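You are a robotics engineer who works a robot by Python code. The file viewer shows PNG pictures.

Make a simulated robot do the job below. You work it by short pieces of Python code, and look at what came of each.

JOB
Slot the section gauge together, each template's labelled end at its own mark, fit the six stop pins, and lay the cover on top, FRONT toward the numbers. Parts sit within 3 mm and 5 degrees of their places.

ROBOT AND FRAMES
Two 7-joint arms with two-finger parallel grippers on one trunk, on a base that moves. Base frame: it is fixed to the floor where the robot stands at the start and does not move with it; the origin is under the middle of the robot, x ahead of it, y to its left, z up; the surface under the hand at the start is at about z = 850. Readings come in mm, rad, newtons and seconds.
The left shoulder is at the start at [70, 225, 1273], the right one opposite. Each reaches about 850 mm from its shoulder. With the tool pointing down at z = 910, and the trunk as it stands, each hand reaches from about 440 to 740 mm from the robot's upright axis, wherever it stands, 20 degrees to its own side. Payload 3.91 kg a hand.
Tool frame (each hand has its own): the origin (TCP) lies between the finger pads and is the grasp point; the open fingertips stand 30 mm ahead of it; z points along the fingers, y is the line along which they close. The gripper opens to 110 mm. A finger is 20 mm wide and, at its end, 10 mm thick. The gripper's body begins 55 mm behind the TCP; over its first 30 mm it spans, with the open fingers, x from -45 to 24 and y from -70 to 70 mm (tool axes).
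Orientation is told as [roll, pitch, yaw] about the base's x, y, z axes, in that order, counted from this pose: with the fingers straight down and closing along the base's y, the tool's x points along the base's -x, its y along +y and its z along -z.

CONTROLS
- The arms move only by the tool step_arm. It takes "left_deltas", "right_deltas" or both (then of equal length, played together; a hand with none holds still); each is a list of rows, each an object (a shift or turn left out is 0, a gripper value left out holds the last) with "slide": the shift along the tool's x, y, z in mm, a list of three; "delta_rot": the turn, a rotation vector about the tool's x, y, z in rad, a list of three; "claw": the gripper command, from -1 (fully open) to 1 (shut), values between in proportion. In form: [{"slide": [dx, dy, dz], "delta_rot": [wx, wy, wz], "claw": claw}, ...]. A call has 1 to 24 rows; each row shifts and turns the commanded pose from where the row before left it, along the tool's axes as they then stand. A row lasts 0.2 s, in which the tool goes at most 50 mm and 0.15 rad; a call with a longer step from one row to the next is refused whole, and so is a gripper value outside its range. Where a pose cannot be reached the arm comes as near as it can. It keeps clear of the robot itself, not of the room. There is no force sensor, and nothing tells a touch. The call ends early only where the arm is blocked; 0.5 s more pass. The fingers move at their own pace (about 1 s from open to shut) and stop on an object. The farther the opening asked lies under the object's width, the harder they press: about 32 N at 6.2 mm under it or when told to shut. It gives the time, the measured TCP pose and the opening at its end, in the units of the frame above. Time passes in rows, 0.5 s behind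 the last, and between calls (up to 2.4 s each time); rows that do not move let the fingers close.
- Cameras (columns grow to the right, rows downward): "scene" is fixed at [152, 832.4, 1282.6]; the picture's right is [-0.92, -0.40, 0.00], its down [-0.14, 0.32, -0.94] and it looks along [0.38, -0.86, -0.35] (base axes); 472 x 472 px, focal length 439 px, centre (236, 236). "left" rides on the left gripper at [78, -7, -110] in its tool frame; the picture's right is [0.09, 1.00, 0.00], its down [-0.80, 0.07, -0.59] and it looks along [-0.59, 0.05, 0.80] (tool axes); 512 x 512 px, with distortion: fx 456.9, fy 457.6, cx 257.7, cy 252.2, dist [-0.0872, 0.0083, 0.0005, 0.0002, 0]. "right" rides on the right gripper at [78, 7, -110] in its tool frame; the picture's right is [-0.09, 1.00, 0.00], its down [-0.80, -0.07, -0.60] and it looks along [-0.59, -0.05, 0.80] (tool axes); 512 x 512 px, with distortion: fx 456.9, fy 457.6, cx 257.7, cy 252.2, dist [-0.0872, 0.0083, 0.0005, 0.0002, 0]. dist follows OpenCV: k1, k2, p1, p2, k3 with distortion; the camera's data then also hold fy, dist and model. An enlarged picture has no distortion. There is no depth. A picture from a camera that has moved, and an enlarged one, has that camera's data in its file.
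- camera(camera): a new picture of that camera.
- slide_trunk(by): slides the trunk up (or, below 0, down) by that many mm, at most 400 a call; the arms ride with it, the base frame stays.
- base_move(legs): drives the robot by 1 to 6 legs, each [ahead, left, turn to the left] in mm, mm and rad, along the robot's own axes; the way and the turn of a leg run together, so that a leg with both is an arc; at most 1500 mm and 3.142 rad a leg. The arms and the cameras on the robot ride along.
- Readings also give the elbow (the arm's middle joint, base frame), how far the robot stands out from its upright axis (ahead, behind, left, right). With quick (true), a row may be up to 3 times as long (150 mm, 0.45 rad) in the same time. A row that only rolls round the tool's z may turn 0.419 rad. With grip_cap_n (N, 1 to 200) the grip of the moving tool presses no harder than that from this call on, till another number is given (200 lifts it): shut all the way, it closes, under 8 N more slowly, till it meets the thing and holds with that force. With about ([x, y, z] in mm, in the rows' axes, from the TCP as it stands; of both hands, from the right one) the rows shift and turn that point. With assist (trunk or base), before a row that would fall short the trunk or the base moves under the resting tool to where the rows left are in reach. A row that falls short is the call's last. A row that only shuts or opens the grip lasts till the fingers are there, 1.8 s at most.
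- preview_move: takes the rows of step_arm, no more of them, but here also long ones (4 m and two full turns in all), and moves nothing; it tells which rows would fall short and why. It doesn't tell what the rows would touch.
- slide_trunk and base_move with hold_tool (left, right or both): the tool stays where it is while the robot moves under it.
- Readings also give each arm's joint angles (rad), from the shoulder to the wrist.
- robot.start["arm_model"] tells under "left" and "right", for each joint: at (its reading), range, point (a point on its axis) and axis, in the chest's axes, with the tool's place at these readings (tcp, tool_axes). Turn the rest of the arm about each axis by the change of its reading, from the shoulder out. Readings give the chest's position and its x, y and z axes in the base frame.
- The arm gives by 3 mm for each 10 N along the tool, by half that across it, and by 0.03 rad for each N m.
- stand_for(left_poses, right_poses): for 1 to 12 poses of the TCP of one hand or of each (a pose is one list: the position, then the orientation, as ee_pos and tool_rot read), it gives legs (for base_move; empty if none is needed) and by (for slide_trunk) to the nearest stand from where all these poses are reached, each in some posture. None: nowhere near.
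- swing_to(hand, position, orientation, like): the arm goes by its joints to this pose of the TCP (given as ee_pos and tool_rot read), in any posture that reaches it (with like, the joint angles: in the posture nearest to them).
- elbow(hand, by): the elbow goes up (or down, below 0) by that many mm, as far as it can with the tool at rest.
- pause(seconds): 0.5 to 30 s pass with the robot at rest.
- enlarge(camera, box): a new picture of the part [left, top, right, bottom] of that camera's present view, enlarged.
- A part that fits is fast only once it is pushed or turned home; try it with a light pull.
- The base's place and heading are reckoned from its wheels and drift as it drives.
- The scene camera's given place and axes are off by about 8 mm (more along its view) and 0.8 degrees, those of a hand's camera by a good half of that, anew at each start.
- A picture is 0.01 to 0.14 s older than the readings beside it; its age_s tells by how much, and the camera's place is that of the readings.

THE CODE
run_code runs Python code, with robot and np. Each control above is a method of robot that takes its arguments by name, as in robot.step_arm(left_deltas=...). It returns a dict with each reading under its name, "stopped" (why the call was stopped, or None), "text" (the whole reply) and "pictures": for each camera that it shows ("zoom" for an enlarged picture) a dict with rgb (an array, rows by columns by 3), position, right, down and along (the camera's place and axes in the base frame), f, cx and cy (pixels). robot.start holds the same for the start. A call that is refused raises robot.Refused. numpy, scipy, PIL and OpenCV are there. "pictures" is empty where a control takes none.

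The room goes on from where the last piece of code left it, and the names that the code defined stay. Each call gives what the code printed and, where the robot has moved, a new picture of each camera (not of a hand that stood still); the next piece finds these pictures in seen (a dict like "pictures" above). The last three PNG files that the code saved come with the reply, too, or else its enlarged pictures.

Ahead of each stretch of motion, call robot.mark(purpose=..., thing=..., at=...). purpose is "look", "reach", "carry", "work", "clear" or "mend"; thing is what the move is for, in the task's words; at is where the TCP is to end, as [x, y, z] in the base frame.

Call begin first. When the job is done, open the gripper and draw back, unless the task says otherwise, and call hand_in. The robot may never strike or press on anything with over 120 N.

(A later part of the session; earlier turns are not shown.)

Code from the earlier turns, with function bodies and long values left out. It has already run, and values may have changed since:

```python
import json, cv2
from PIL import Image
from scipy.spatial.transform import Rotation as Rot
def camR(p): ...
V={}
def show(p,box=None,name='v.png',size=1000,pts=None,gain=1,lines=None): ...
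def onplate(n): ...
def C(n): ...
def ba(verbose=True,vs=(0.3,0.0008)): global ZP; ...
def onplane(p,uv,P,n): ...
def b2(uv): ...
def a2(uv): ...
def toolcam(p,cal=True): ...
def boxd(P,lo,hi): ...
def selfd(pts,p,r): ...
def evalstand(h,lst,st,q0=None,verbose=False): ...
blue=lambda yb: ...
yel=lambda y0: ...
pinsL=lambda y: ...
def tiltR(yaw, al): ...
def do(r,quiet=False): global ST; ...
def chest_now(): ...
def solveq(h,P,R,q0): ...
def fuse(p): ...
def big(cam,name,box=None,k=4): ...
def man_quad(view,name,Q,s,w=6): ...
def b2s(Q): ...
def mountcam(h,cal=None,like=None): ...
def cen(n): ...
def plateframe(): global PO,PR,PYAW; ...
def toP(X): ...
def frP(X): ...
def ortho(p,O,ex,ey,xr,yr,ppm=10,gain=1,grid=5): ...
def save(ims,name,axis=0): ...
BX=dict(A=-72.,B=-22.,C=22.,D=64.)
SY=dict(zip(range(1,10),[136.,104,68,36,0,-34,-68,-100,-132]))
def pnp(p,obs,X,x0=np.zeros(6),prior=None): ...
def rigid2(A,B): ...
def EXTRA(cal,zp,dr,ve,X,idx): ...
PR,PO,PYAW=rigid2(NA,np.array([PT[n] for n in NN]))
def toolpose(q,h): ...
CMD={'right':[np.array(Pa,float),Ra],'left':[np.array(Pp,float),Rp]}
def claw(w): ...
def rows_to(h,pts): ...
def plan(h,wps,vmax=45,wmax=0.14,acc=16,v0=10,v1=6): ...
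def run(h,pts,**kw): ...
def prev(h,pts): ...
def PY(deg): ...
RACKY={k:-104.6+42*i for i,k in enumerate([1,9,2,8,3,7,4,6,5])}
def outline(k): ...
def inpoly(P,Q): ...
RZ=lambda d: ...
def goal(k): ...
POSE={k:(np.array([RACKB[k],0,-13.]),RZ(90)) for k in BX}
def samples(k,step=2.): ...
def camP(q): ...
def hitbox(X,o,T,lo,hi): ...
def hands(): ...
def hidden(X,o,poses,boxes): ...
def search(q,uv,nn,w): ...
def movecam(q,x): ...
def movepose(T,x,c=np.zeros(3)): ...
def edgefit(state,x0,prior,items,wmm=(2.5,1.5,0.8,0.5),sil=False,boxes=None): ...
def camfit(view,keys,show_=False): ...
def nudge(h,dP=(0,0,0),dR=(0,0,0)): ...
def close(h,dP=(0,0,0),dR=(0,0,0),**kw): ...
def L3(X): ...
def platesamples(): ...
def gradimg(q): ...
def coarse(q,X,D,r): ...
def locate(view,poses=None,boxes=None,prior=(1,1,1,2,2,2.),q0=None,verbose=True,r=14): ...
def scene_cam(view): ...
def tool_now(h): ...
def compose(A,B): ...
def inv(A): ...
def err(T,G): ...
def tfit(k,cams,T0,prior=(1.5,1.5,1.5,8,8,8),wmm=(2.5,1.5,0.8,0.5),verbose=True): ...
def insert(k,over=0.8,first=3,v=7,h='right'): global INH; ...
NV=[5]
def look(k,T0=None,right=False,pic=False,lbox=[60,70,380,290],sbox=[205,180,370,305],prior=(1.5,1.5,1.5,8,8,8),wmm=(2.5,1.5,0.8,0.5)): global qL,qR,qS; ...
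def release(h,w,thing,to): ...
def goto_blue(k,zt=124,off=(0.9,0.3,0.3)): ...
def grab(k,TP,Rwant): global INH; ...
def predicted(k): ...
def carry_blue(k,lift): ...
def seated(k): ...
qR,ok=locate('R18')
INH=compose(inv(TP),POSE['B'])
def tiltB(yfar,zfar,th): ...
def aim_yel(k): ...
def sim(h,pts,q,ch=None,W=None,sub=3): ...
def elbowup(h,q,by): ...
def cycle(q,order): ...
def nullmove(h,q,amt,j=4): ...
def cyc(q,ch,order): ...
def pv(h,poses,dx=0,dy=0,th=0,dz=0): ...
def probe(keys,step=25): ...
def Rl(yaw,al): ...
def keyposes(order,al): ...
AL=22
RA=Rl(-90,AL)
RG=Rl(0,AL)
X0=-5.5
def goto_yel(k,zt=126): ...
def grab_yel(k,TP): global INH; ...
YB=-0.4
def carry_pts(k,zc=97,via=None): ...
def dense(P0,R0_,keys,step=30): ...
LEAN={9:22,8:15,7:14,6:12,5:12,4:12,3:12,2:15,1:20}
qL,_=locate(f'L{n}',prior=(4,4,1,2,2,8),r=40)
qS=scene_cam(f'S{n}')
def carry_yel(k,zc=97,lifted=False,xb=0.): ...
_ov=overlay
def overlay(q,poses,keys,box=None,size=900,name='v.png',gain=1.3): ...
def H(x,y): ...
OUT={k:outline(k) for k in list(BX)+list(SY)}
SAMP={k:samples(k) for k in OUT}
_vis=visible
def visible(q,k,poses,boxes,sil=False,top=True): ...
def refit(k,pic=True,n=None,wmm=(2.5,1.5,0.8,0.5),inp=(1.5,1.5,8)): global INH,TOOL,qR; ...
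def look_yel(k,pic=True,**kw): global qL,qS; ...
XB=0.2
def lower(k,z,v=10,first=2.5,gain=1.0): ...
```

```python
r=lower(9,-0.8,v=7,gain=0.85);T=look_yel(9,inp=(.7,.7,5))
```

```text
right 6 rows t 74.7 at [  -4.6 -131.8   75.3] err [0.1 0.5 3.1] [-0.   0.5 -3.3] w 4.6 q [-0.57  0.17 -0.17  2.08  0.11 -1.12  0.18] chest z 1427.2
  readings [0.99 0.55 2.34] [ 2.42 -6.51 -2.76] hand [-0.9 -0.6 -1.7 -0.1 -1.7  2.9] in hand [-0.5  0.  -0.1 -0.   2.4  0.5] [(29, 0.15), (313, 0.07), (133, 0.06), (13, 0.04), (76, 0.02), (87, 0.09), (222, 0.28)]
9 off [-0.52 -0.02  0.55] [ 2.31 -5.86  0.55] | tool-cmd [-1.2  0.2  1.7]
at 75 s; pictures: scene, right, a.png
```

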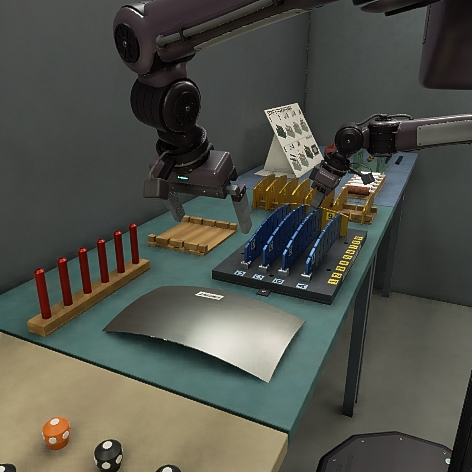

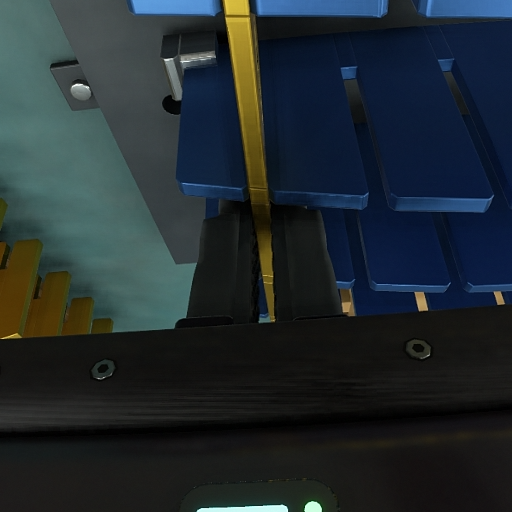

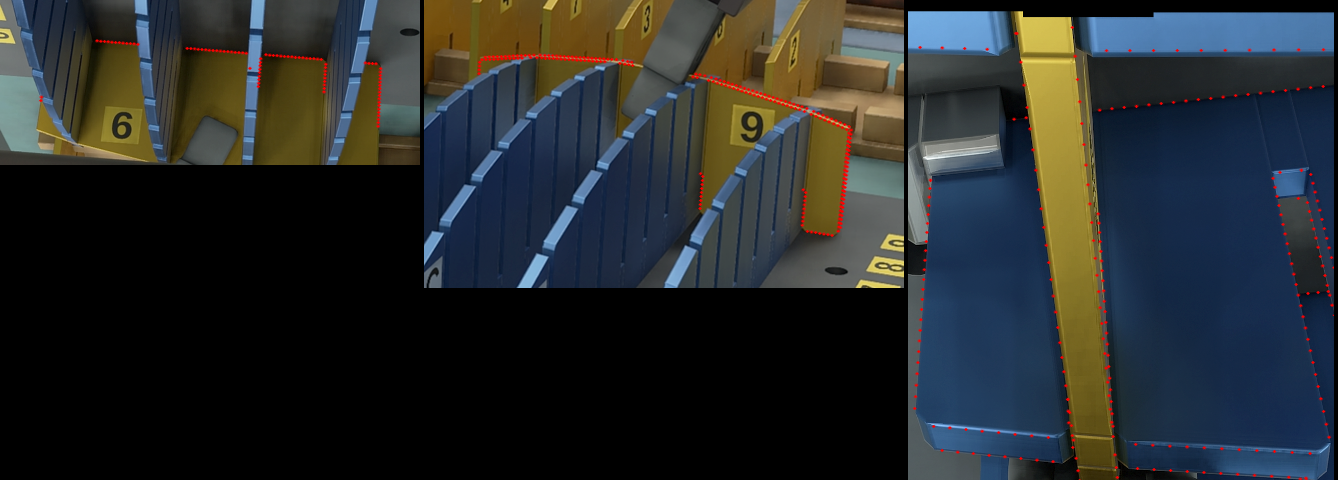

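```python
def setlean(k):
    global AL,RA,RG,X0
    AL=LEAN[k];RA=Rl(-90,AL);RG=Rl(0,AL);a=np.radians(AL);X0=-(30*np.sin(a)+10*np.cos(a)-10/np.cos(a)+3*np.tan(a))/2
def seated_y(k):
    dP,dR=err(POSE[k],goal(k));return np.abs(dP).max()<1.3 and np.abs(dR).max()<12
def fetch(prevk,k):
    assert seated_y(prevk);POSE[prevk]=(np.array([0.1,SY[prevk]+YB/2,0.2]),np.eye(3))
    release('right',20,f'template {prevk}',[X0,SY[prevk],136]);setlean(k)
    TP=goto_yel(k);assert abs(TP[0][0]-RACKY[k])<3.5
    grab_yel(k,TP);carry_yel(k,xb=0.3);return look_yel(k)
T=fetch(9,8)
```

```text
right 1 rows t 75.7 at [  -5.8 -131.5   72.1] err [-1.1  0.7 -0.1] [-1.9  2.5 -1. ] w 19.4 q [-0.56  0.17 -0.17  2.08  0.11 -1.12  0.18] chest z 1428.0
right 18 rows t 79.8 at [  20.3 -365.6   68.8] err [-0.9  0.4  2.2] [ 2.8  1.9 -2.5] w 19.4 q [-0.18  0.2   0.19  1.71  0.66 -1.52  0.8 ] chest z 1427.5
R29 shift [ 0.18  1.01 -0.51 -1.06 -1.26 -2.85] +- [0.12 0.26 0.2  1.56 0.78 0.54] [(0, 2, 147, 0.19), (0, 3, 162, 0.05), (0, 7, 124, 0.05), (0, 8, 131, 0.09)]
  tool [  20.3  -365.01   67.82] turn vs cmd [ 2.1   1.58 -5.61] pos vs cmd [-0.9   1.05  1.27]
right 2 rows t 80.6 at [  21.5 -366.    67.5] err [-0.8  0.8  0.9] [ 4.5  5.1 -7.5] w 4.8 q [-0.18  0.2   0.19  1.7   0.65 -1.52  0.8 ] chest z 1427.5
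right 19 rows t 84.8 at [ -3.4 -98.8 160.9] err [ 0.5  1.6 -0.4] [ 3.9  5.8 -2.7] w 4.8 q [-0.4   0.27 -0.33  2.27  0.24 -1.56  0.21] chest z 1427.0
  readings [-0.04  1.01 80.55] [ 3.6   5.23 -1.92] hand [-0.8 -0.1 -0.6 -1.9  0.6  1.7] in hand [ 0.  -0.1  0.4  0.2 -4.6 -0.2] [(278, 0.16), (461, 0.08), (329, 0.08), (96, 0.09), (84, 0.06), (410, 0.2)]
8 off [-0.55  0.66 80.36] [ 1.89  1.18 -0.44] | tool-cmd [-0.8  1.  -0.5]
at 85 s; pictures: scene, right, a.png
```

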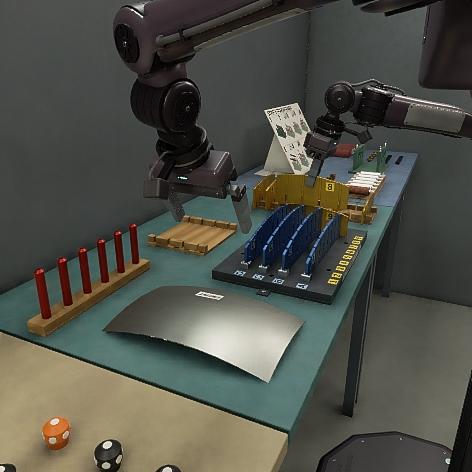

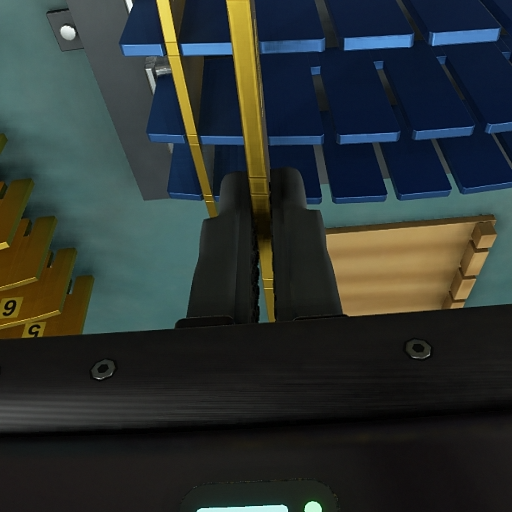

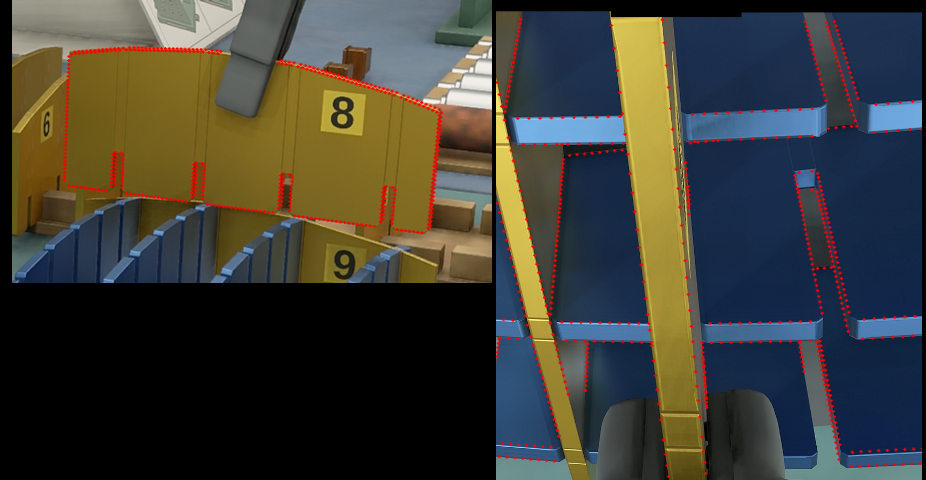

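```python
def slot(k):
    r=lower(k,23.5,v=11,gain=0.9);T=look_yel(k,pic=False,inp=(.7,.7,5));dP,dR=err(T,goal(k))
    assert abs(dP[2]-23.5)<2.2 and abs(dP[0])<2.5 and abs(dP[1])<1.3 and np.abs(dR).max()<12,'not running free'
    r=lower(k,-0.8,v=7,gain=0.85);T=look_yel(k,pic=True,inp=(.7,.7,5));assert seated_y(k),'not seated'
slot(8);T=fetch(8,7)
```

```text
right 9 rows t 87.1 at [ -4.4 -99.9 104.1] err [-1.   1.3 -0.3] [-1.2  1.9 -3.9] w 4.8 q [-0.44  0.23 -0.32  2.12  0.24 -1.4   0.19] chest z 1427.0
  readings [-0.17 -0.65 24.07] [-3.03 -2.83 -3.17] hand [-0.5 -0.1 -0.4 -0.8 -1.4  3.5] in hand [-0.5 -0.1  0.1  0.2  1.5 -0.5] [(390, 0.12), (306, 0.12), (124, 0.15), (101, 0.18), (81, 0.04), (104, 0.24), (261, 0.21)]
8 off [-1.19 -0.81 23.71] [-3.64 -2.7  -0.2 ] | tool-cmd [-1.8  0.9 -0.4]
right 6 rows t 88.7 at [ -3.5 -98.5  81.9] err [-1.5  2.6  2. ] [-3.3 -0.4 -1.8] w 4.8 q [-0.44  0.2  -0.3   2.06  0.22 -1.33  0.18] chest z 1427.0
  readings [ 0.83 -0.13  1.42] [-1.77 -1.85 -2.36] hand [-1.1 -0.6 -0.6 -1.3 -0.9  1.1] in hand [ 0.5  0.  -0.   1.1  1.7 -0. ] [(377, 0.09), (227, 0.11), (28, 0.15), (114, 0.17), (79, 0.02), (112, 0.1), (235, 0.22)]
8 off [ 0.09 -0.73  0.73] [-1.99 -1.04 -1.32] | tool-cmd [-2.2  0.7  1.2]
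right 1 rows t 89.5 at [  -2.7 -101.6   80.5] err [-0.7 -0.5  0.6] [ 1.5  3.6 -1.6] w 19.5 q [-0.45  0.19 -0.29  2.06  0.21 -1.33  0.17] chest z 1427.0
right 18 rows t 93.6 at [ 105.  -367.3   70.4] err [-0.2 -1.   0. ] [1.3 4.9 1.8] w 19.5 q [ 0.1   0.23  0.13  1.43  0.65 -1.52  0.81] chest z 1428.9
R33 shift [ 0.49  1.58 -0.24 -0.31 -1.83 -1.94] +- [0.12 0.27 0.19 1.56 0.77 0.53] [(0, 3, 150, 0.14), (0, 4, 157, 0.11), (0, 6, 124, 0.05), (0, 7, 126, 0.07)]
  tool [ 105.23 -366.03   70.15] turn vs cmd [2.17 2.64 0.48] pos vs cmd [ 0.03  0.26 -0.17]
right 2 rows t 94.9 at [ 105.3 -367.2   70.8] err [-0.  -0.8  0.4] [ 2.1  5.  -5.3] w 4.9 q [ 0.1   0.23  0.13  1.43  0.65 -1.52  0.81] chest z 1429.0
right 19 rows t 99.8 at [ -4.7 -66.7 167.6] err [-1.2  1.7  0.3] [-1.   2.3 -7. ] w 4.9 q [-0.29  0.35 -0.48  2.25  0.29 -1.63  0.34] chest z 1427.7
  readings [-0.55 -0.26 84.87] [-0.6   3.   -7.05] hand [-0.5 -0.4 -0.8 -1.4  0.7  0.8] in hand [ 0.1 -0.2 -0.  -0.1  0.  -1. ] [(321, 0.15), (559, 0.08), (389, 0.11), (92, 0.07), (96, 0.02), (399, 0.2)]
7 off [-1.07 -0.98 84.01] [-2.11  3.74 -7.22] | tool-cmd [-1.1 -0.2 -0.2]
at 100 s; pictures: scene, right, a.png
```

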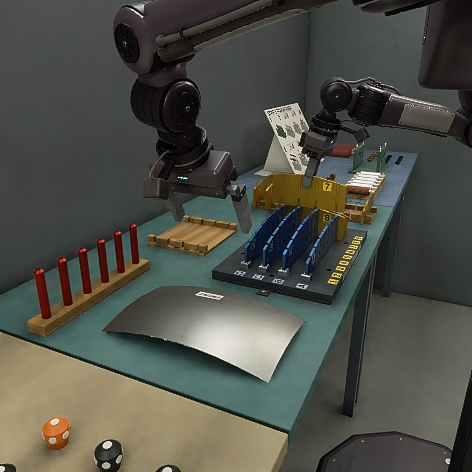

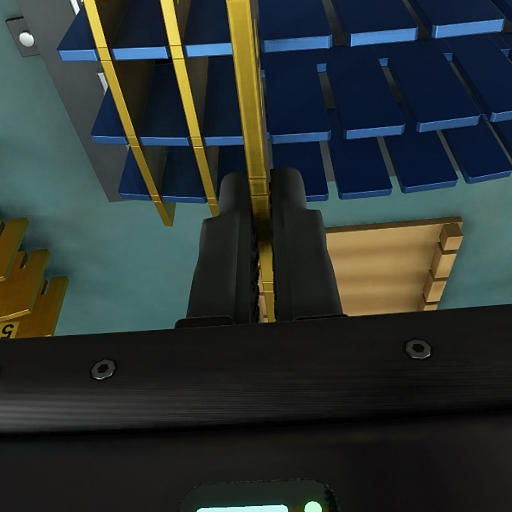

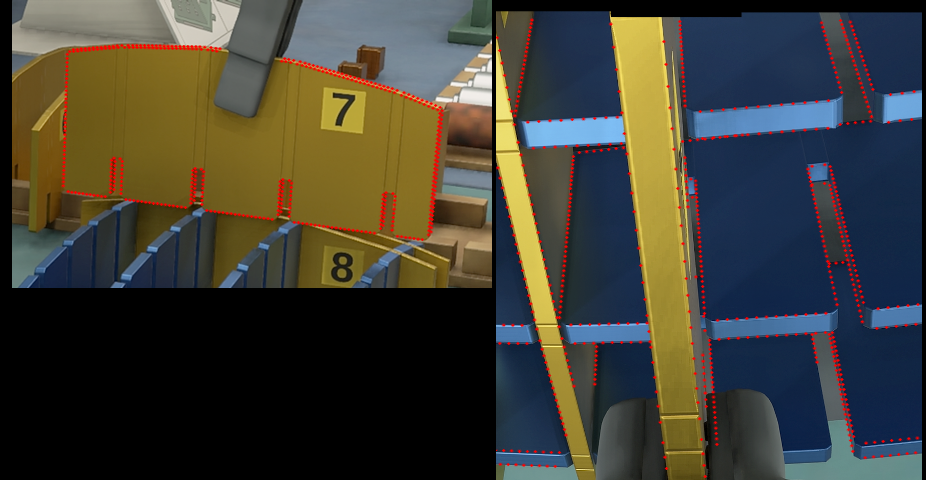

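```python
slot(7);T=fetch(7,6)
```

```text
right 9 rows t 101.8 at [ -2.8 -68.1 107.1] err [-0.1 -0.   0.3] [ 1.  -0.3 -5.5] w 4.9 q [-0.35  0.29 -0.46  2.1   0.28 -1.44  0.29] chest z 1427.7
  readings [ 1.38 -0.83 24.75] [ 3.01 -3.41  0.99] hand [-1.1  0.4 -0.5 -1.5 -0.9 -1.2] in hand [0.1 0.  0.4 0.3 1.6 0. ] [(428, 0.13), (352, 0.11), (201, 0.07), (100, 0.09), (81, 0.05), (120, 0.22), (263, 0.18)]
7 off [ 0.26 -0.56 24.69] [ 1.77 -2.62 -0.23] | tool-cmd [-1.3 -0.4  0.5]
right 7 rows t 103.6 at [ -3.  -67.1  83.8] err [-0.5  0.7  2.5] [ 1.5  2.5 -5. ] w 4.9 q [-0.35  0.27 -0.46  2.03  0.28 -1.38  0.29] chest z 1427.8
  readings [1.3  0.07 1.32] [0.83 1.88 0.5 ] hand [-1.1 -0.1 -0.6 -0.8 -2.8 -1.2] in hand [ 0.   0.  -0.2  1.   0.9  0.7] [(9, 0.12), (383, 0.08), (256, 0.07), (42, 0.08), (110, 0.1), (73, 0.01), (129, 0.07), (242, 0.22)]
7 off [0.33 0.03 0.54] [ 0.98 -0.1   0.07] | tool-cmd [-1.1 -0.1  2.1]
right 1 rows t 104.6 at [ -3.4 -67.7  82.1] err [-0.9  0.1  0.8] [-0.4  2.5 -5.5] w 19.8 q [-0.35  0.27 -0.46  2.03  0.28 -1.37  0.29] chest z 1427.0
right 17 rows t 108.6 at [ 188.7 -365.7   71.5] err [-0.5  1.1 -0.7] [-0.6  1.  -2.2] w 19.8 q [ 0.41  0.2   0.13  1.06  0.6  -1.44  0.81] chest z 1427.6
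R37 shift [-0.19  0.21  0.22 -0.53 -0.52 -1.02] +- [0.13 0.31 0.19 1.76 0.96 0.96] [(0, 4, 139, 0.05), (0, 5, 152, 0.06), (0, 6, 118, 0.13)]
  tool [ 188.36 -365.92   71.97] turn vs cmd [-1.18  0.06 -3.6 ] pos vs cmd [-0.84  0.87 -0.14]
right 2 rows t 110.0 at [ 189.4 -366.4   71.5] err [-0.9  1.  -0.7] [-2.5 -0.9 -2.6] w 4.7 q [ 0.41  0.21  0.13  1.07  0.6  -1.44  0.81] chest z 1427.6
right 19 rows t 114.0 at [ -3.6 -33.7 171.5] err [-0.5  0.7  0.5] [ 1.   3.4 -3.6] w 4.7 q [-0.15  0.36 -0.64  2.2   0.35 -1.71  0.41] chest z 1428.0
  readings [-0.8   0.47 86.94] [ 0.67  3.79 -3.75] hand [-1.2 -0.  -0.4 -1.9 -2.  -1.3] in hand [-0.1 -0.1 -0.5  1.5  4.9 -0.4] [(385, 0.09), (643, 0.09), (428, 0.1), (97, 0.06), (74, 0.09), (401, 0.15)]
6 off [-2.33  0.25 86.05] [ 0.35  6.72 -5.51] | tool-cmd [-2.   0.8  0.5]
at 114 s; pictures: scene, right, a.png
```

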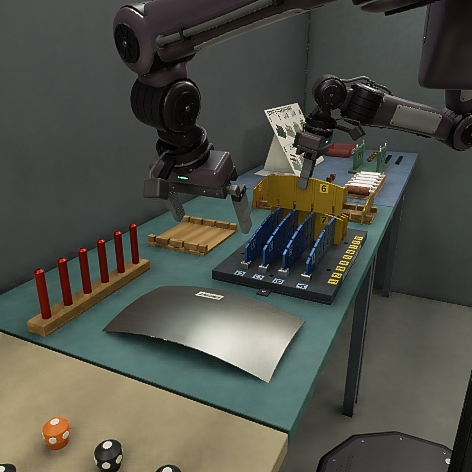

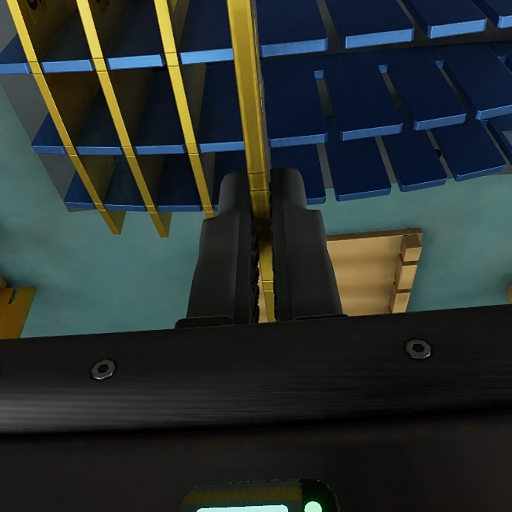

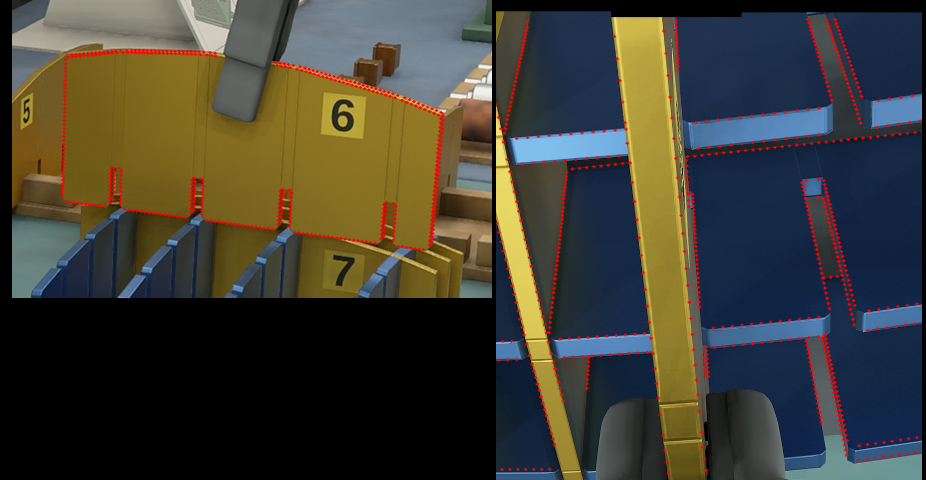

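```python
def fetch(prevk,k):
    assert seated_y(prevk);POSE[prevk]=(np.array([0.1,SY[prevk]+YB/2,0.2]),np.eye(3))
    release('right',20,f'template {prevk}',[X0,SY[prevk],136]);setlean(k)
    TP=goto_yel(k);assert abs(TP[0][0]-RACKY[k])<3.5
    grab_yel(k,TP);carry_yel(k,xb=1.3);return look_yel(k)
slot(6);T=fetch(6,5)
```

```text
right 10 rows t 116.3 at [ -2.  -34.  107.9] err [-0.6  0.9 -0.5] [ 3.2  4.5 -0.1] w 4.7 q [-0.23  0.31 -0.6   2.05  0.35 -1.51  0.35] chest z 1428.0
  readings [ 1.28 -0.1  22.92] [4.5  3.55 4.89] hand [-0.7 -0.2 -0.6 -0.8 -1.7 -2.6] in hand [-0.7 -0.1  0.7 -0.2  1.4 -0.4] [(444, 0.11), (403, 0.08), (233, 0.11), (107, 0.08), (77, 0.06), (131, 0.25), (266, 0.19)]
6 off [-0.12 -0.42 23.05] [3.54 3.3  1.85] | tool-cmd [-1.1  0.4 -0.6]
right 6 rows t 117.9 at [ -1.8 -32.9  86.6] err [-0.4  1.8  2. ] [4.3 7.3 3. ] w 4.7 q [-0.25  0.28 -0.59  1.99  0.34 -1.45  0.34] chest z 1428.1
  readings [0.4  0.18 2.32] [1.8  4.7  5.25] hand [-0.9 -0.2 -1.4  0.1 -2.  -1.9] in hand [ 0.  -0.  -0.3  1.  -1.7  0.2] [(8, 0.52), (418, 0.09), (325, 0.07), (81, 0.12), (117, 0.07), (78, 0.08), (127, 0.13), (251, 0.27)]
6 off [-0.18 -0.02  0.6 ] [2.93 0.94 3.58] | tool-cmd [-1.4  0.7  1.1]
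right 1 rows t 118.7 at [ -1.2 -32.5  85.4] err [0.2 2.2 0.8] [ 1.4  6.3 -4.6] w 19.6 q [-0.24  0.29 -0.61  1.99  0.35 -1.45  0.35] chest z 1428.0
right 17 rows t 122.7 at [ 228.2 -366.    69.9] err [-3.   0.8 -1.8] [ 2.4  1.  -4.2] w 19.6 q [ 0.59  0.19  0.14  0.81  0.57 -1.35  0.83] chest z 1427.2
R41 shift [ 0.64  0.45 -0.1  -0.43  2.57  0.38] +- [0.14 0.3  0.26 1.64 1.03 0.72] [(0, 4, 160, 0.08), (0, 5, 119, 0.09)]
  tool [ 228.64 -365.69   70.08] turn vs cmd [ 2.68  3.51 -3.44] pos vs cmd [-2.56  1.09 -1.57]
right 2 rows t 123.7 at [ 232.5 -365.8   70.2] err [-1.5  1.8 -1.5] [ 4.6  3.8 -6.9] w 4.7 q [ 0.61  0.2   0.14  0.78  0.56 -1.34  0.83] chest z 1427.3
right 19 rows t 128.0 at [ -3.4  -0.7 170.6] err [-1.1 -0.3  2. ] [ 4.9  8.4 -1.8] w 4.6 q [-0.05  0.35 -0.77  2.14  0.39 -1.73  0.48] chest z 1427.7
  readings [-0.2  -0.49 87.46] [ 4.87  7.94 -1.  ] hand [-1.  -0.5 -2.2 -0.6 -4.2 -2.8] in hand [-0.  -0.2 -0.2  0.9  1.1 -1.1] [(373, 0.12), (643, 0.12), (463, 0.1), (97, 0.17), (81, 0.07), (408, 0.12)]
5 off [-1.02 -1.14 85.01] [ 5.13  4.89 -4.88] | tool-cmd [-1.9 -1.  -0.3]
at 128 s; pictures: scene, right, a.png
```

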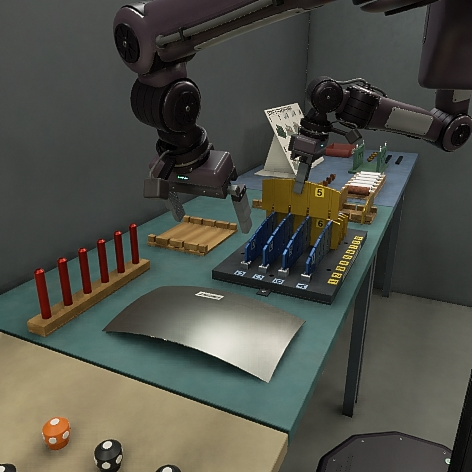

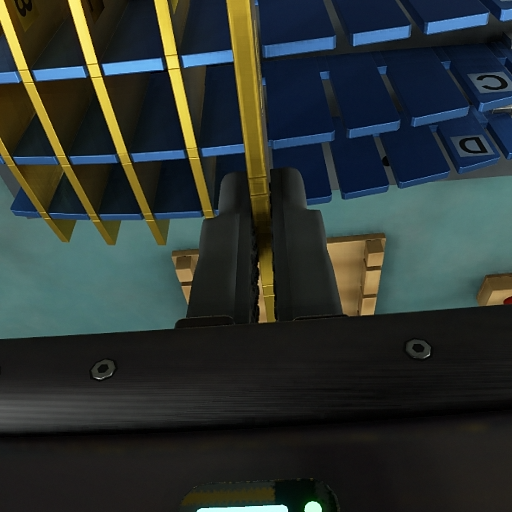

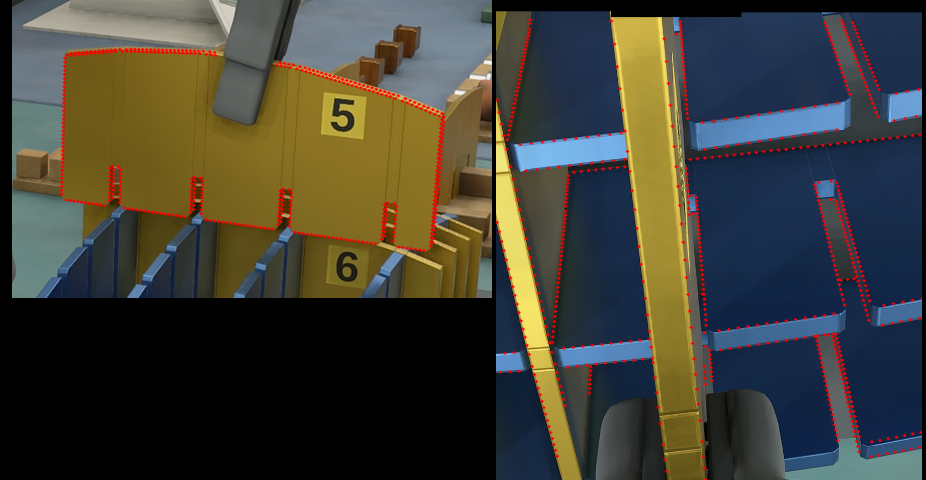

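```python
slot(5);T=fetch(5,4)
```

```text
right 10 rows t 130.3 at [ -2.3   1.4 108.4] err [-0.8  0.8  1.3] [ 0.7  2.8 -6. ] w 4.6 q [-0.11  0.32 -0.76  1.99  0.39 -1.55  0.46] chest z 1427.7
  readings [ 1.44  0.97 24.74] [-3.13 -1.08 -2.05] hand [-0.5 -0.9 -1.  -0.5 -1.7 -0.2] in hand [-0.5 -0.   0.6  0.7  0.8  0.6] [(396, 0.12), (386, 0.09), (263, 0.12), (112, 0.02), (71, 0.02), (154, 0.1), (283, 0.18)]
5 off [ 0.48  0.04 24.35] [-2.92 -1.96 -1.6 ] | tool-cmd [-1.2 -0.2 -0.1]
right 6 rows t 131.8 at [-2.1  0.7 84.3] err [-0.5  0.6  2.4] [-1.8  3.2 -7.4] w 4.6 q [-0.14  0.3  -0.74  1.93  0.38 -1.48  0.45] chest z 1427.8
  readings [ 0.37 -0.11  1.96] [-1.76  1.84 -0.68] hand [-0.7  0.1 -1.1  0.2 -3.  -0.3] in hand [-0.1  0.  -0.2  1.8  0.2  0.3] [(13, 0.35), (387, 0.1), (293, 0.07), (76, 0.08), (116, 0.08), (63, 0.05), (232, 0.11), (254, 0.25)]
5 off [-0.19  0.16  0.65] [ 0.19 -0.93 -0.72] | tool-cmd [-1.6  0.2  1.5]
right 1 rows t 132.7 at [-2.4  0.6 82.3] err [-0.8  0.5  0.4] [-1.8  3.2 -7.4] w 19.6 q [-0.14  0.3  -0.74  1.93  0.38 -1.48  0.45] chest z 1427.7
right 18 rows t 136.8 at [ 144.  -367.1   67.9] err [-3.2 -0.3 -0.8] [ 6.4  1.  -2.2] w 19.6 q [ 0.26  0.2   0.15  1.25  0.68 -1.49  0.73] chest z 1427.3
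R45 shift [ 1.15  0.66  0.2  -0.6   2.26 -1.37] +- [0.15 0.3  0.26 1.66 1.05 0.75] [(0, 3, 164, 0.06), (0, 4, 119, 0.12)]
  tool [ 145.17 -366.64   68.36] turn vs cmd [ 5.28  4.   -3.08] pos vs cmd [-2.03  0.15 -0.32]
right 2 rows t 137.6 at [ 148.6 -365.9   68.1] err [-0.8  1.  -0.6] [-0.3  4.2 -5.7] w 4.7 q [ 0.27  0.2   0.14  1.23  0.68 -1.48  0.74] chest z 1427.2
right 19 rows t 141.9 at [ -2.2  36.7 163.8] err [-0.3  1.1 -0.1] [ 4.9  6.4 -4.7] w 4.7 q [ 0.04  0.3  -0.88  2.06  0.38 -1.74  0.58] chest z 1428.4
  readings [ 0.27  0.37 82.94] [ 5.53  5.8  -4.91] hand [-0.1 -0.8 -1.4 -0.5 -3.  -0.5] in hand [ 0.8 -0.1  0.9  1.1  6.6 -1.4] [(353, 0.17), (591, 0.12), (396, 0.12), (109, 0.06), (93, 0.16), (211, 0.17), (398, 0.1)]
4 off [ 0.66 -0.55 82.42] [ 6.2   9.37 -6.73] | tool-cmd [-0.7 -0.5 -1.1]
at 142 s; pictures: scene, right, a.png
```

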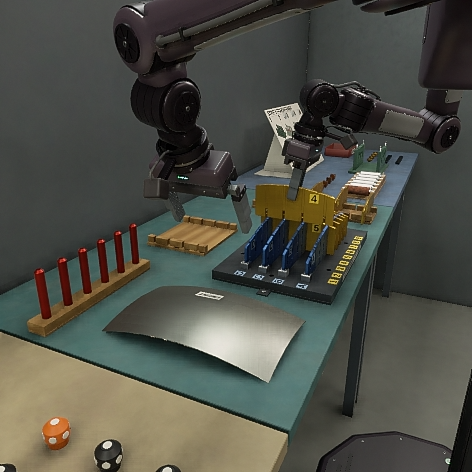

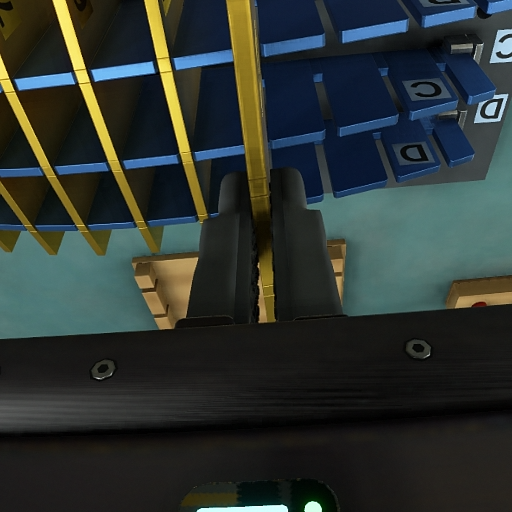

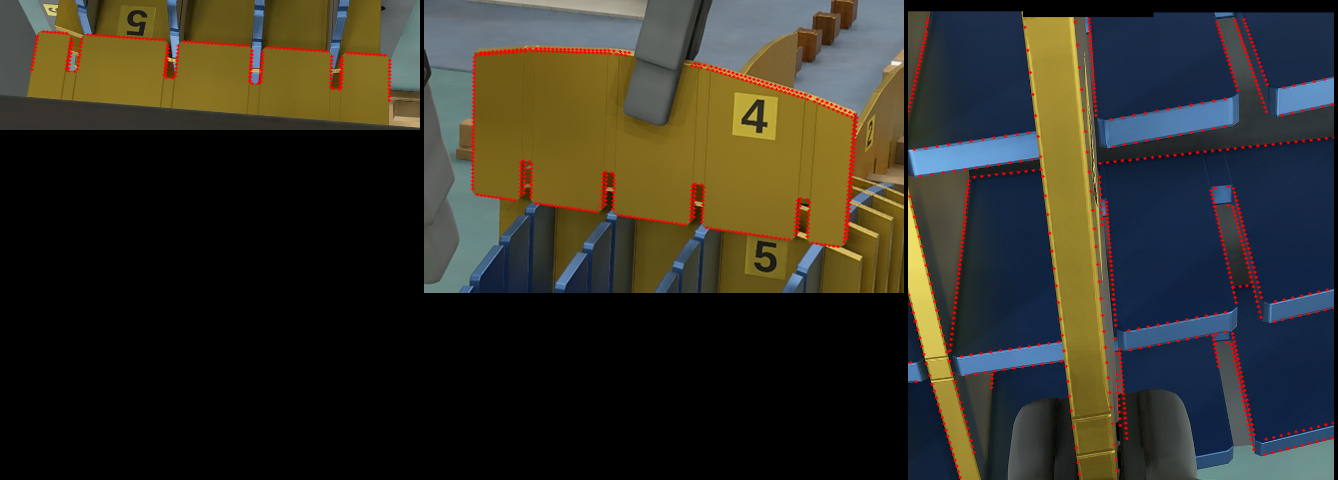

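```python
def goto_yel(k,zt=126):
    p0=toP(CMD['right'][0]);g=np.array([RACKY[k]+1.2,-370.4-X0,-12.9+H(0,SY[k])+3+0.8])
    robot.mark(purpose='reach',thing=f'template {k}',at=L3(g))
    a=np.array([p0[0],p0[1],zt+10]);b=np.array([g[0],g[1],zt-2])
    pts=plan('right',[dict(P=frP(a),r=18,v=25),dict(P=frP(b),R=RA,r=18),dict(P=frP(g),v=22)],v0=8,v1=4)
    r=robot.preview_move(right_deltas=rows_to('right',pts[:24]));assert 'every row' in r['text'],r['text']
    run('right',pts);return aim_yel(k)
slot(4);T=fetch(4,3)
```

```text
right 9 rows t 143.9 at [ -2.9  36.2 105.7] err [0.1 0.  0.7] [ 6.6  0.9 -0.6] w 4.7 q [-0.02  0.29 -0.87  1.94  0.37 -1.56  0.56] chest z 1428.4
  readings [ 0.94  0.18 25.78] [ 1.61 -0.32  4.04] hand [-0.7 -0.6 -1.1  0.5 -0.9 -2.7] in hand [-0.3 -0.   0.4  0.7  1.2  0. ] [(415, 0.09), (391, 0.08), (249, 0.12), (116, 0.15), (79, 0.09), (230, 0.12), (258, 0.2)]
4 off [-0.14 -0.36 25.03] [2.78 0.01 1.42] | tool-cmd [-0.8 -0.6  0. ]
right 7 rows t 145.6 at [-3.  37.2 80.4] err [-0.2  0.9  1.3] [ 7.   4.9 -1.8] w 4.7 q [-0.04  0.28 -0.86  1.87  0.37 -1.49  0.56] chest z 1428.5
  readings [0.75 0.88 1.17] [0.12 3.79 2.3 ] hand [-0.8 -0.8 -0.6 -0.3 -2.6 -1.5] in hand [-0.2 -0.  -0.2  1.4 -0.6 -0.3] [(15, 0.3), (370, 0.08), (303, 0.07), (62, 0.07), (111, 0.09), (72, 0.09), (242, 0.08), (238, 0.24)]
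4 off [0.01 0.09 0.37] [1.22 0.59 0.51] | tool-cmd [-0.7 -0.2  1.4]
right 1 rows t 146.5 at [-3.9 38.  80.6] err [-1.1  1.6  1.5] [ 5.   3.9 -1.3] w 20.0 q [-0.04  0.28 -0.86  1.86  0.37 -1.49  0.56] chest z 1428.3
right 18 rows t 150.5 at [  63.5 -367.    63.8] err [-1.1  0.2 -0.2] [-0.6  2.9 -2.6] w 20.0 q [-0.    0.17  0.19  1.54  0.78 -1.52  0.64] chest z 1427.7
R49 shift [ 0.15  1.16  0.48 -0.25  2.13 -2.8 ] +- [0.15 0.29 0.28 1.62 1.13 0.77] [(0, 2, 145, 0.04), (0, 3, 119, 0.08)]
  tool [  63.05 -366.65   64.82] turn vs cmd [-0.59  4.8  -5.7 ] pos vs cmd [-1.55  0.54  0.9 ]
right 2 rows t 151.4 at [  63.9 -367.2   63.5] err [-1.   0.1 -0.5] [-1.   2.9 -4.3] w 4.5 q [-0.    0.17  0.2   1.54  0.78 -1.51  0.63] chest z 1427.7
right 19 rows t 155.6 at [ -1.6  68.9 157.8] err [0.3 1.3 2.2] [ 1.   3.4 -0.6] w 4.5 q [ 0.1   0.25 -0.95  1.98  0.34 -1.74  0.67] chest z 1427.5
  readings [ 1.25  0.41 79.97] [ 0.8   4.43 -2.07] hand [-0.7 -0.5 -1.1 -1.  -1.7 -3.7] in hand [ 0.3  0.1  0.6  1.4  2.3 -0.5] [(320, 0.13), (467, 0.12), (288, 0.13), (99, 0.06), (75, 0.31), (221, 0.12), (344, 0.16)]
3 off [ 0.8   0.05 79.44] [ 1.21  4.99 -6.25] | tool-cmd [-0.4  0.3  1. ]
at 156 s; pictures: scene, right, a.png
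```

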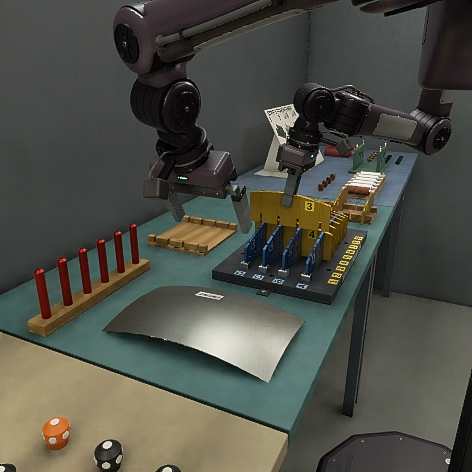

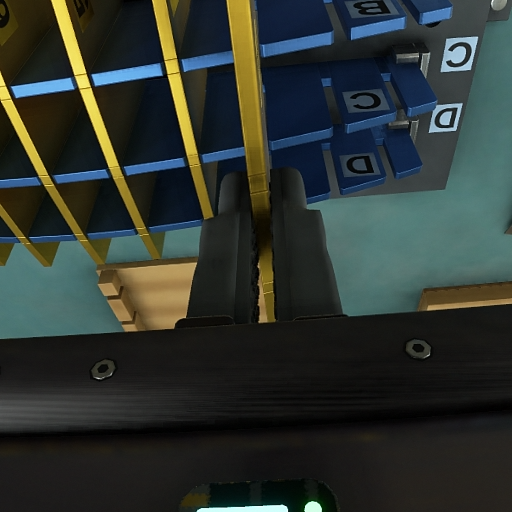

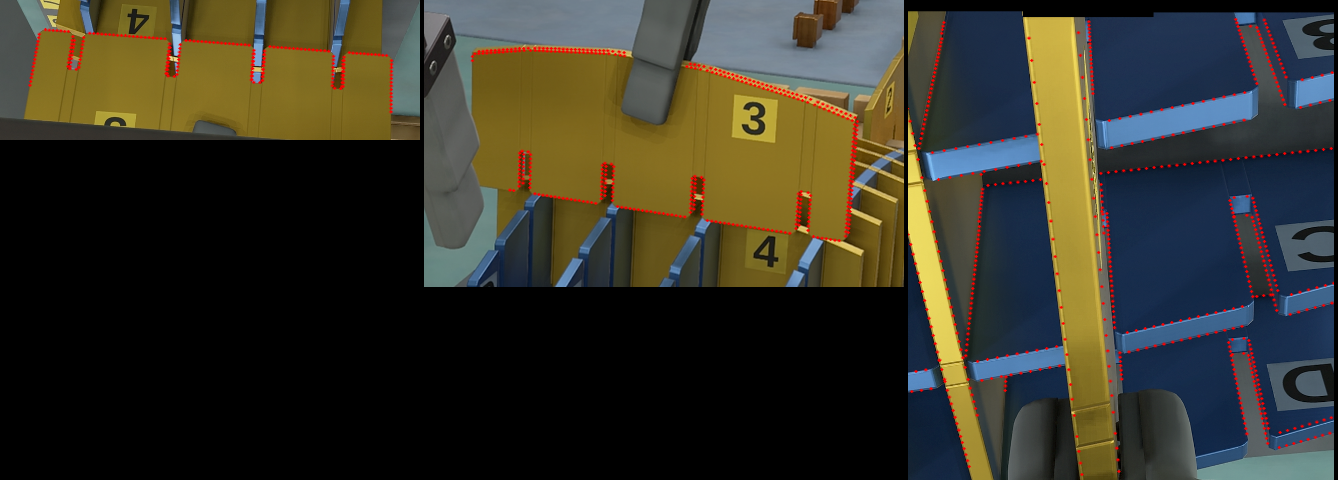

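```python
slot(3);T=fetch(3,2)
```

```text
right 9 rows t 157.8 at [ -2.4  68.2 100.3] err [0.4 1.  0.6] [8.9 2.  2.3] w 4.5 q [ 0.03  0.24 -0.94  1.86  0.34 -1.56  0.65] chest z 1427.5
  readings [ 0.24  0.89 23.27] [ 8.65 -0.08  6.52] hand [-0.6 -0.8 -0.5 -0.7 -1.2 -3.9] in hand [-0.4 -0.2  0.5 -0.1 -0.3  0.9] [(382, 0.09), (324, 0.06), (142, 0.15), (107, 0.18), (74, 0.09), (251, 0.1), (226, 0.09)]
3 off [-0.62 -0.15 23.25] [ 7.86 -1.59  3.55] | tool-cmd [-1.1  0.1  0.3]
right 6 rows t 159.3 at [-2.3 68.7 78.3] err [-0.3  1.2  2.7] [ 6.8  1.6 -4.6] w 4.4 q [ 0.03  0.23 -0.94  1.79  0.34 -1.5   0.65] chest z 1427.2
  readings [0.81 0.09 1.76] [-1.85 -0.33 -0.77] hand [-0.7 -0.1 -1.4 -0.5 -2.  -1. ] in hand [-0.  -0.1 -0.1 -0.1  2.9  0.4] [(13, 0.18), (341, 0.1), (271, 0.06), (78, 0.1), (111, 0.16), (63, 0.08), (251, 0.11), (200, 0.11)]
3 off [ 0.03 -0.17  0.25] [-2.4   0.58 -1.36] | tool-cmd [-1.   0.6  1.5]
right 1 rows t 160.0 at [-3.  69.2 75.9] err [-0.9  1.6  0.3] [ 4.8  2.6 -5. ] w 19.7 q [ 0.03  0.23 -0.94  1.79  0.34 -1.5   0.65] chest z 1427.7
right 18 rows t 164.2 at [ -20.9 -366.5   57.4] err [-1.5  0.   1.2] [ 2.8  4.8 -5.3] w 19.7 q [-0.26  0.11  0.23  1.76  0.86 -1.45  0.56] chest z 1427.5
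R53 shift [ 0.4   0.61  0.3   0.04  1.53 -1.61] +- [0.15 0.27 0.28 1.58 1.2  0.74] [(0, 1, 151, 0.04), (0, 2, 128, 0.09)]
  tool [ -21.29 -366.12   57.02] turn vs cmd [ 3.46  5.98 -7.01] pos vs cmd [-1.89  0.35  0.87]
right 2 rows t 164.9 at [ -19.4 -366.6   57.3] err [-0.7 -0.2  1.1] [ 4.5  9.6 -2.9] w 4.7 q [-0.26  0.11  0.23  1.76  0.85 -1.45  0.56] chest z 1427.5
right 20 rows t 169.3 at [ -1.7 102.7 141.8] err [ 0.9 -0.9  1.7] [ 4.8  0.8 -3.5] w 4.7 q [ 0.16  0.21 -1.04  1.89  0.23 -1.66  0.87] chest z 1428.0
  readings [ 2.05 -1.24 72.24] [ 3.6   2.8  -3.71] hand [-1.2  0.  -1.7  0.3  0.2 -1.6] in hand [-0.4  0.1  0.9  1.2 -0.5 -1.2] [(245, 0.16), (325, 0.06), (211, 0.1), (106, 0.13), (73, 0.29), (239, 0.08), (284, 0.11)]
2 off [ 0.47 -1.04 71.42] [ 5.12  2.46 -6.49] | tool-cmd [-0.2 -1.1  0.4]
at 169 s; pictures: scene, right, a.png
```

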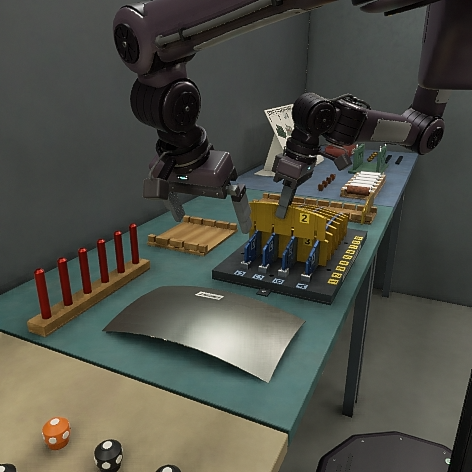

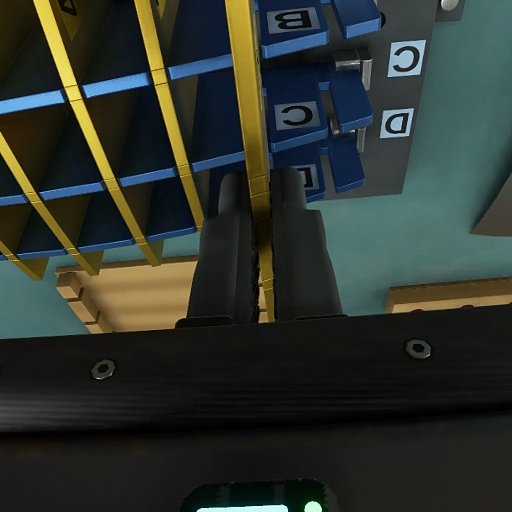

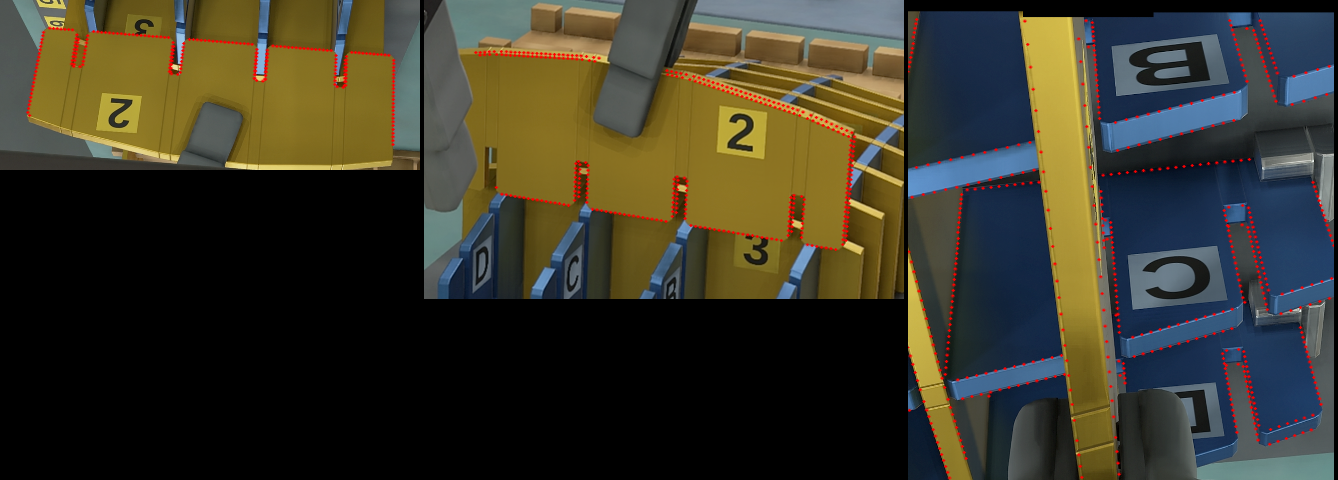

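```python
slot(2);T=fetch(2,1)
```

```text
right 8 rows t 171.2 at [ -3.5 104.2  93.5] err [-0.4 -0.3  1.4] [ 0.7  5.  -2.7] w 4.7 q [ 0.14  0.21 -1.06  1.77  0.23 -1.53  0.87] chest z 1428.0
  readings [ 0.24 -0.44 24.29] [-3.79  1.79  1.72] hand [-0.2  0.3 -1.4  0.3 -1.1 -1.1] in hand [-0.2 -0.1  0.1  0.2  0.8  1.6] [(261, 0.11), (211, 0.05), (73, 0.14), (115, 0.18), (65, 0.22), (235, 0.14), (200, 0.11)]
2 off [-0.1  -0.24 22.98] [-3.37  1.47  2.19] | tool-cmd [-0.3 -0.4 -0.1]
right 6 rows t 172.5 at [ -2.2 104.4  70. ] err [0.7 0.2 1.7] [-1.1  3.3 -2.5] w 4.7 q [ 0.13  0.21 -1.06  1.71  0.23 -1.47  0.87] chest z 1428.0
  readings [ 1.39 -0.63  1.15] [-1.97  0.47  2.31] hand [-1.1  0.1 -0.7 -0.4 -1.6 -0.5] in hand [-0.2 -0.2 -0.5 -1.3 -0.3  1.2] [(16, 0.18), (256, 0.12), (139, 0.06), (15, 0.12), (111, 0.26), (74, 0.05), (222, 0.11), (200, 0.23)]
2 off [ 0.25 -0.87 -0.04] [-3.74 -1.38  3.03] | tool-cmd [-0.1 -0.5  1.1]
right 1 rows t 173.3 at [ -3.5 103.2  70.2] err [-0.7 -0.9  1.9] [-1.1  3.3 -2.5] w 19.7 q [ 0.13  0.21 -1.06  1.71  0.23 -1.47  0.87] chest z 1428.0
right 19 rows t 177.5 at [-105.5 -364.3   47.6] err [-2.1  1.   0.4] [ 5.1  3.8 -0.3] w 19.7 q [-0.48 -0.06  0.3   1.93  0.89 -1.25  0.44] chest z 1428.5
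R57 shift [ 0.79  0.13 -0.21  0.17  0.64 -0.91] +- [0.22 0.99 0.89 1.98 1.69 1.34] [(0, 1, 131, 0.16)]
  tool [-104.82 -364.72   47.74] turn vs cmd [ 4.82  4.85 -0.76] pos vs cmd [-1.42  0.63  0.62]
right 2 rows t 178.3 at [-105.6 -364.5   47.6] err [-2.4  1.1  0.4] [ 8.9  7.6 -0.9] w 4.3 q [-0.48 -0.06  0.3   1.93  0.88 -1.25  0.44] chest z 1428.4
right 21 rows t 183.0 at [ -3.3 137.4 124.1] err [0.5 1.8 2.4] [ 2.8  4.1 -7.8] w 4.3 q [ 0.27  0.2  -1.17  1.79  0.06 -1.59  1.16] chest z 1427.1
  readings [ 1.    0.25 63.43] [ 2.63  5.42 -7.49] hand [-0.7  0.  -1.1 -0.3  1.4 -3.1] in hand [ 1.4 -0.2 -0.4 -0.6 -2.6  2.2] [(154, 0.22), (202, 0.12), (129, 0.15), (107, 0.1), (98, 0.1), (321, 0.08), (293, 0.07)]
1 off [ 1.78  0.01 61.86] [ 1.74  4.25 -8.45] | tool-cmd [-0.7  0.6  1.3]
at 183 s; pictures: scene, right, a.png
```

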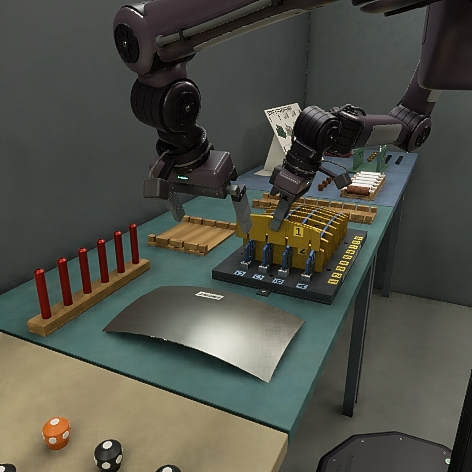

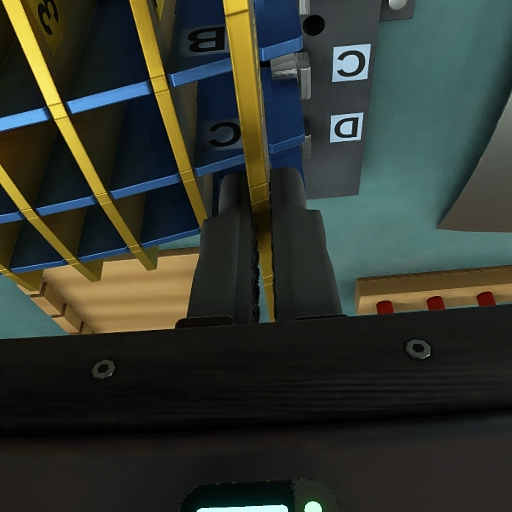

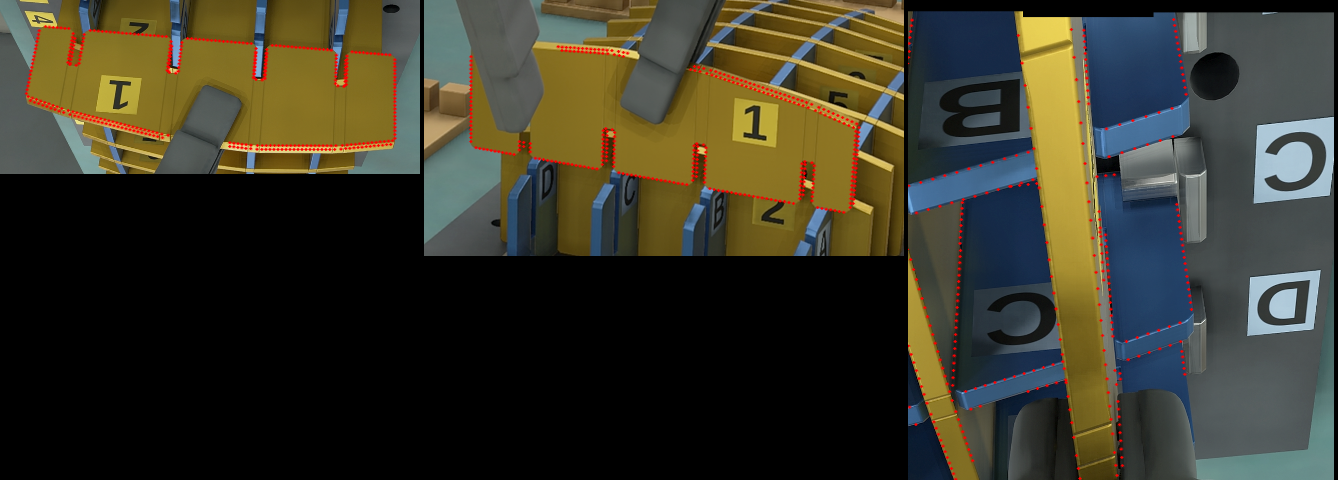

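```python
slot(1)
big('scene','S99',[10,190,200,350],k=6);show(V['S99'],name='b.png',size=900)
qS9=scene_cam('S99');print({k:V['S99'][k] for k in('f','cx','cy')},V['S99']['rgb'].shape)
```

```text
right 7 rows t 184.7 at [ -7.3 135.7  85. ] err [-1.9  0.4  1.6] [ 2.5  0.9 -7. ] w 4.3 q [ 0.28  0.21 -1.23  1.7   0.07 -1.48  1.2 ] chest z 1427.2
  readings [-0.09 -0.61 24.67] [ 0.   -5.42  2.53] hand [ 0.5 -0.1 -1.4 -0.5 -0.7 -3. ] in hand [-0.   0.1 -0.   0.8  0.3  0.7] [(8, 0.29), (164, 0.24), (114, 0.13), (29, 0.19), (104, 0.06), (73, 0.13), (227, 0.11), (247, 0.14)]
1 off [ 0.45 -0.6  23.23] [ 0.25 -5.86  0.3 ] | tool-cmd [-1.   0.2  0.9]
right 6 rows t 186.2 at [ -5.3 135.5  62.3] err [0.  0.  2.9] [-0.1  1.9 -8.8] w 4.3 q [ 0.27  0.2  -1.23  1.63  0.08 -1.43  1.2 ] chest z 1428.6
  readings [ 1.51 -1.28  1.71] [-1.94  0.74  1.87] hand [-1.1  0.7 -1.8 -0.7 -0.6 -1.6] in hand [ 0.1 -0.   0.3 -0.4 -1.1 -0.4] [(34, 0.14), (158, 0.08), (36, 0.12), (107, 0.22), (72, 0.09), (193, 0.07), (209, 0.13)]
1 off [ 0.62 -0.71  0.19] [-2.99 -1.01 -0.2 ] | tool-cmd [-0.7  0.2  1.7]
{'f': 2632.8, 'cx': np.float64(1356.5072421195343), 'cy': np.float64(276.5367077166422)} (954, 1134, 3)
at 186 s; pictures: scene, right, a.png, b.png
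```

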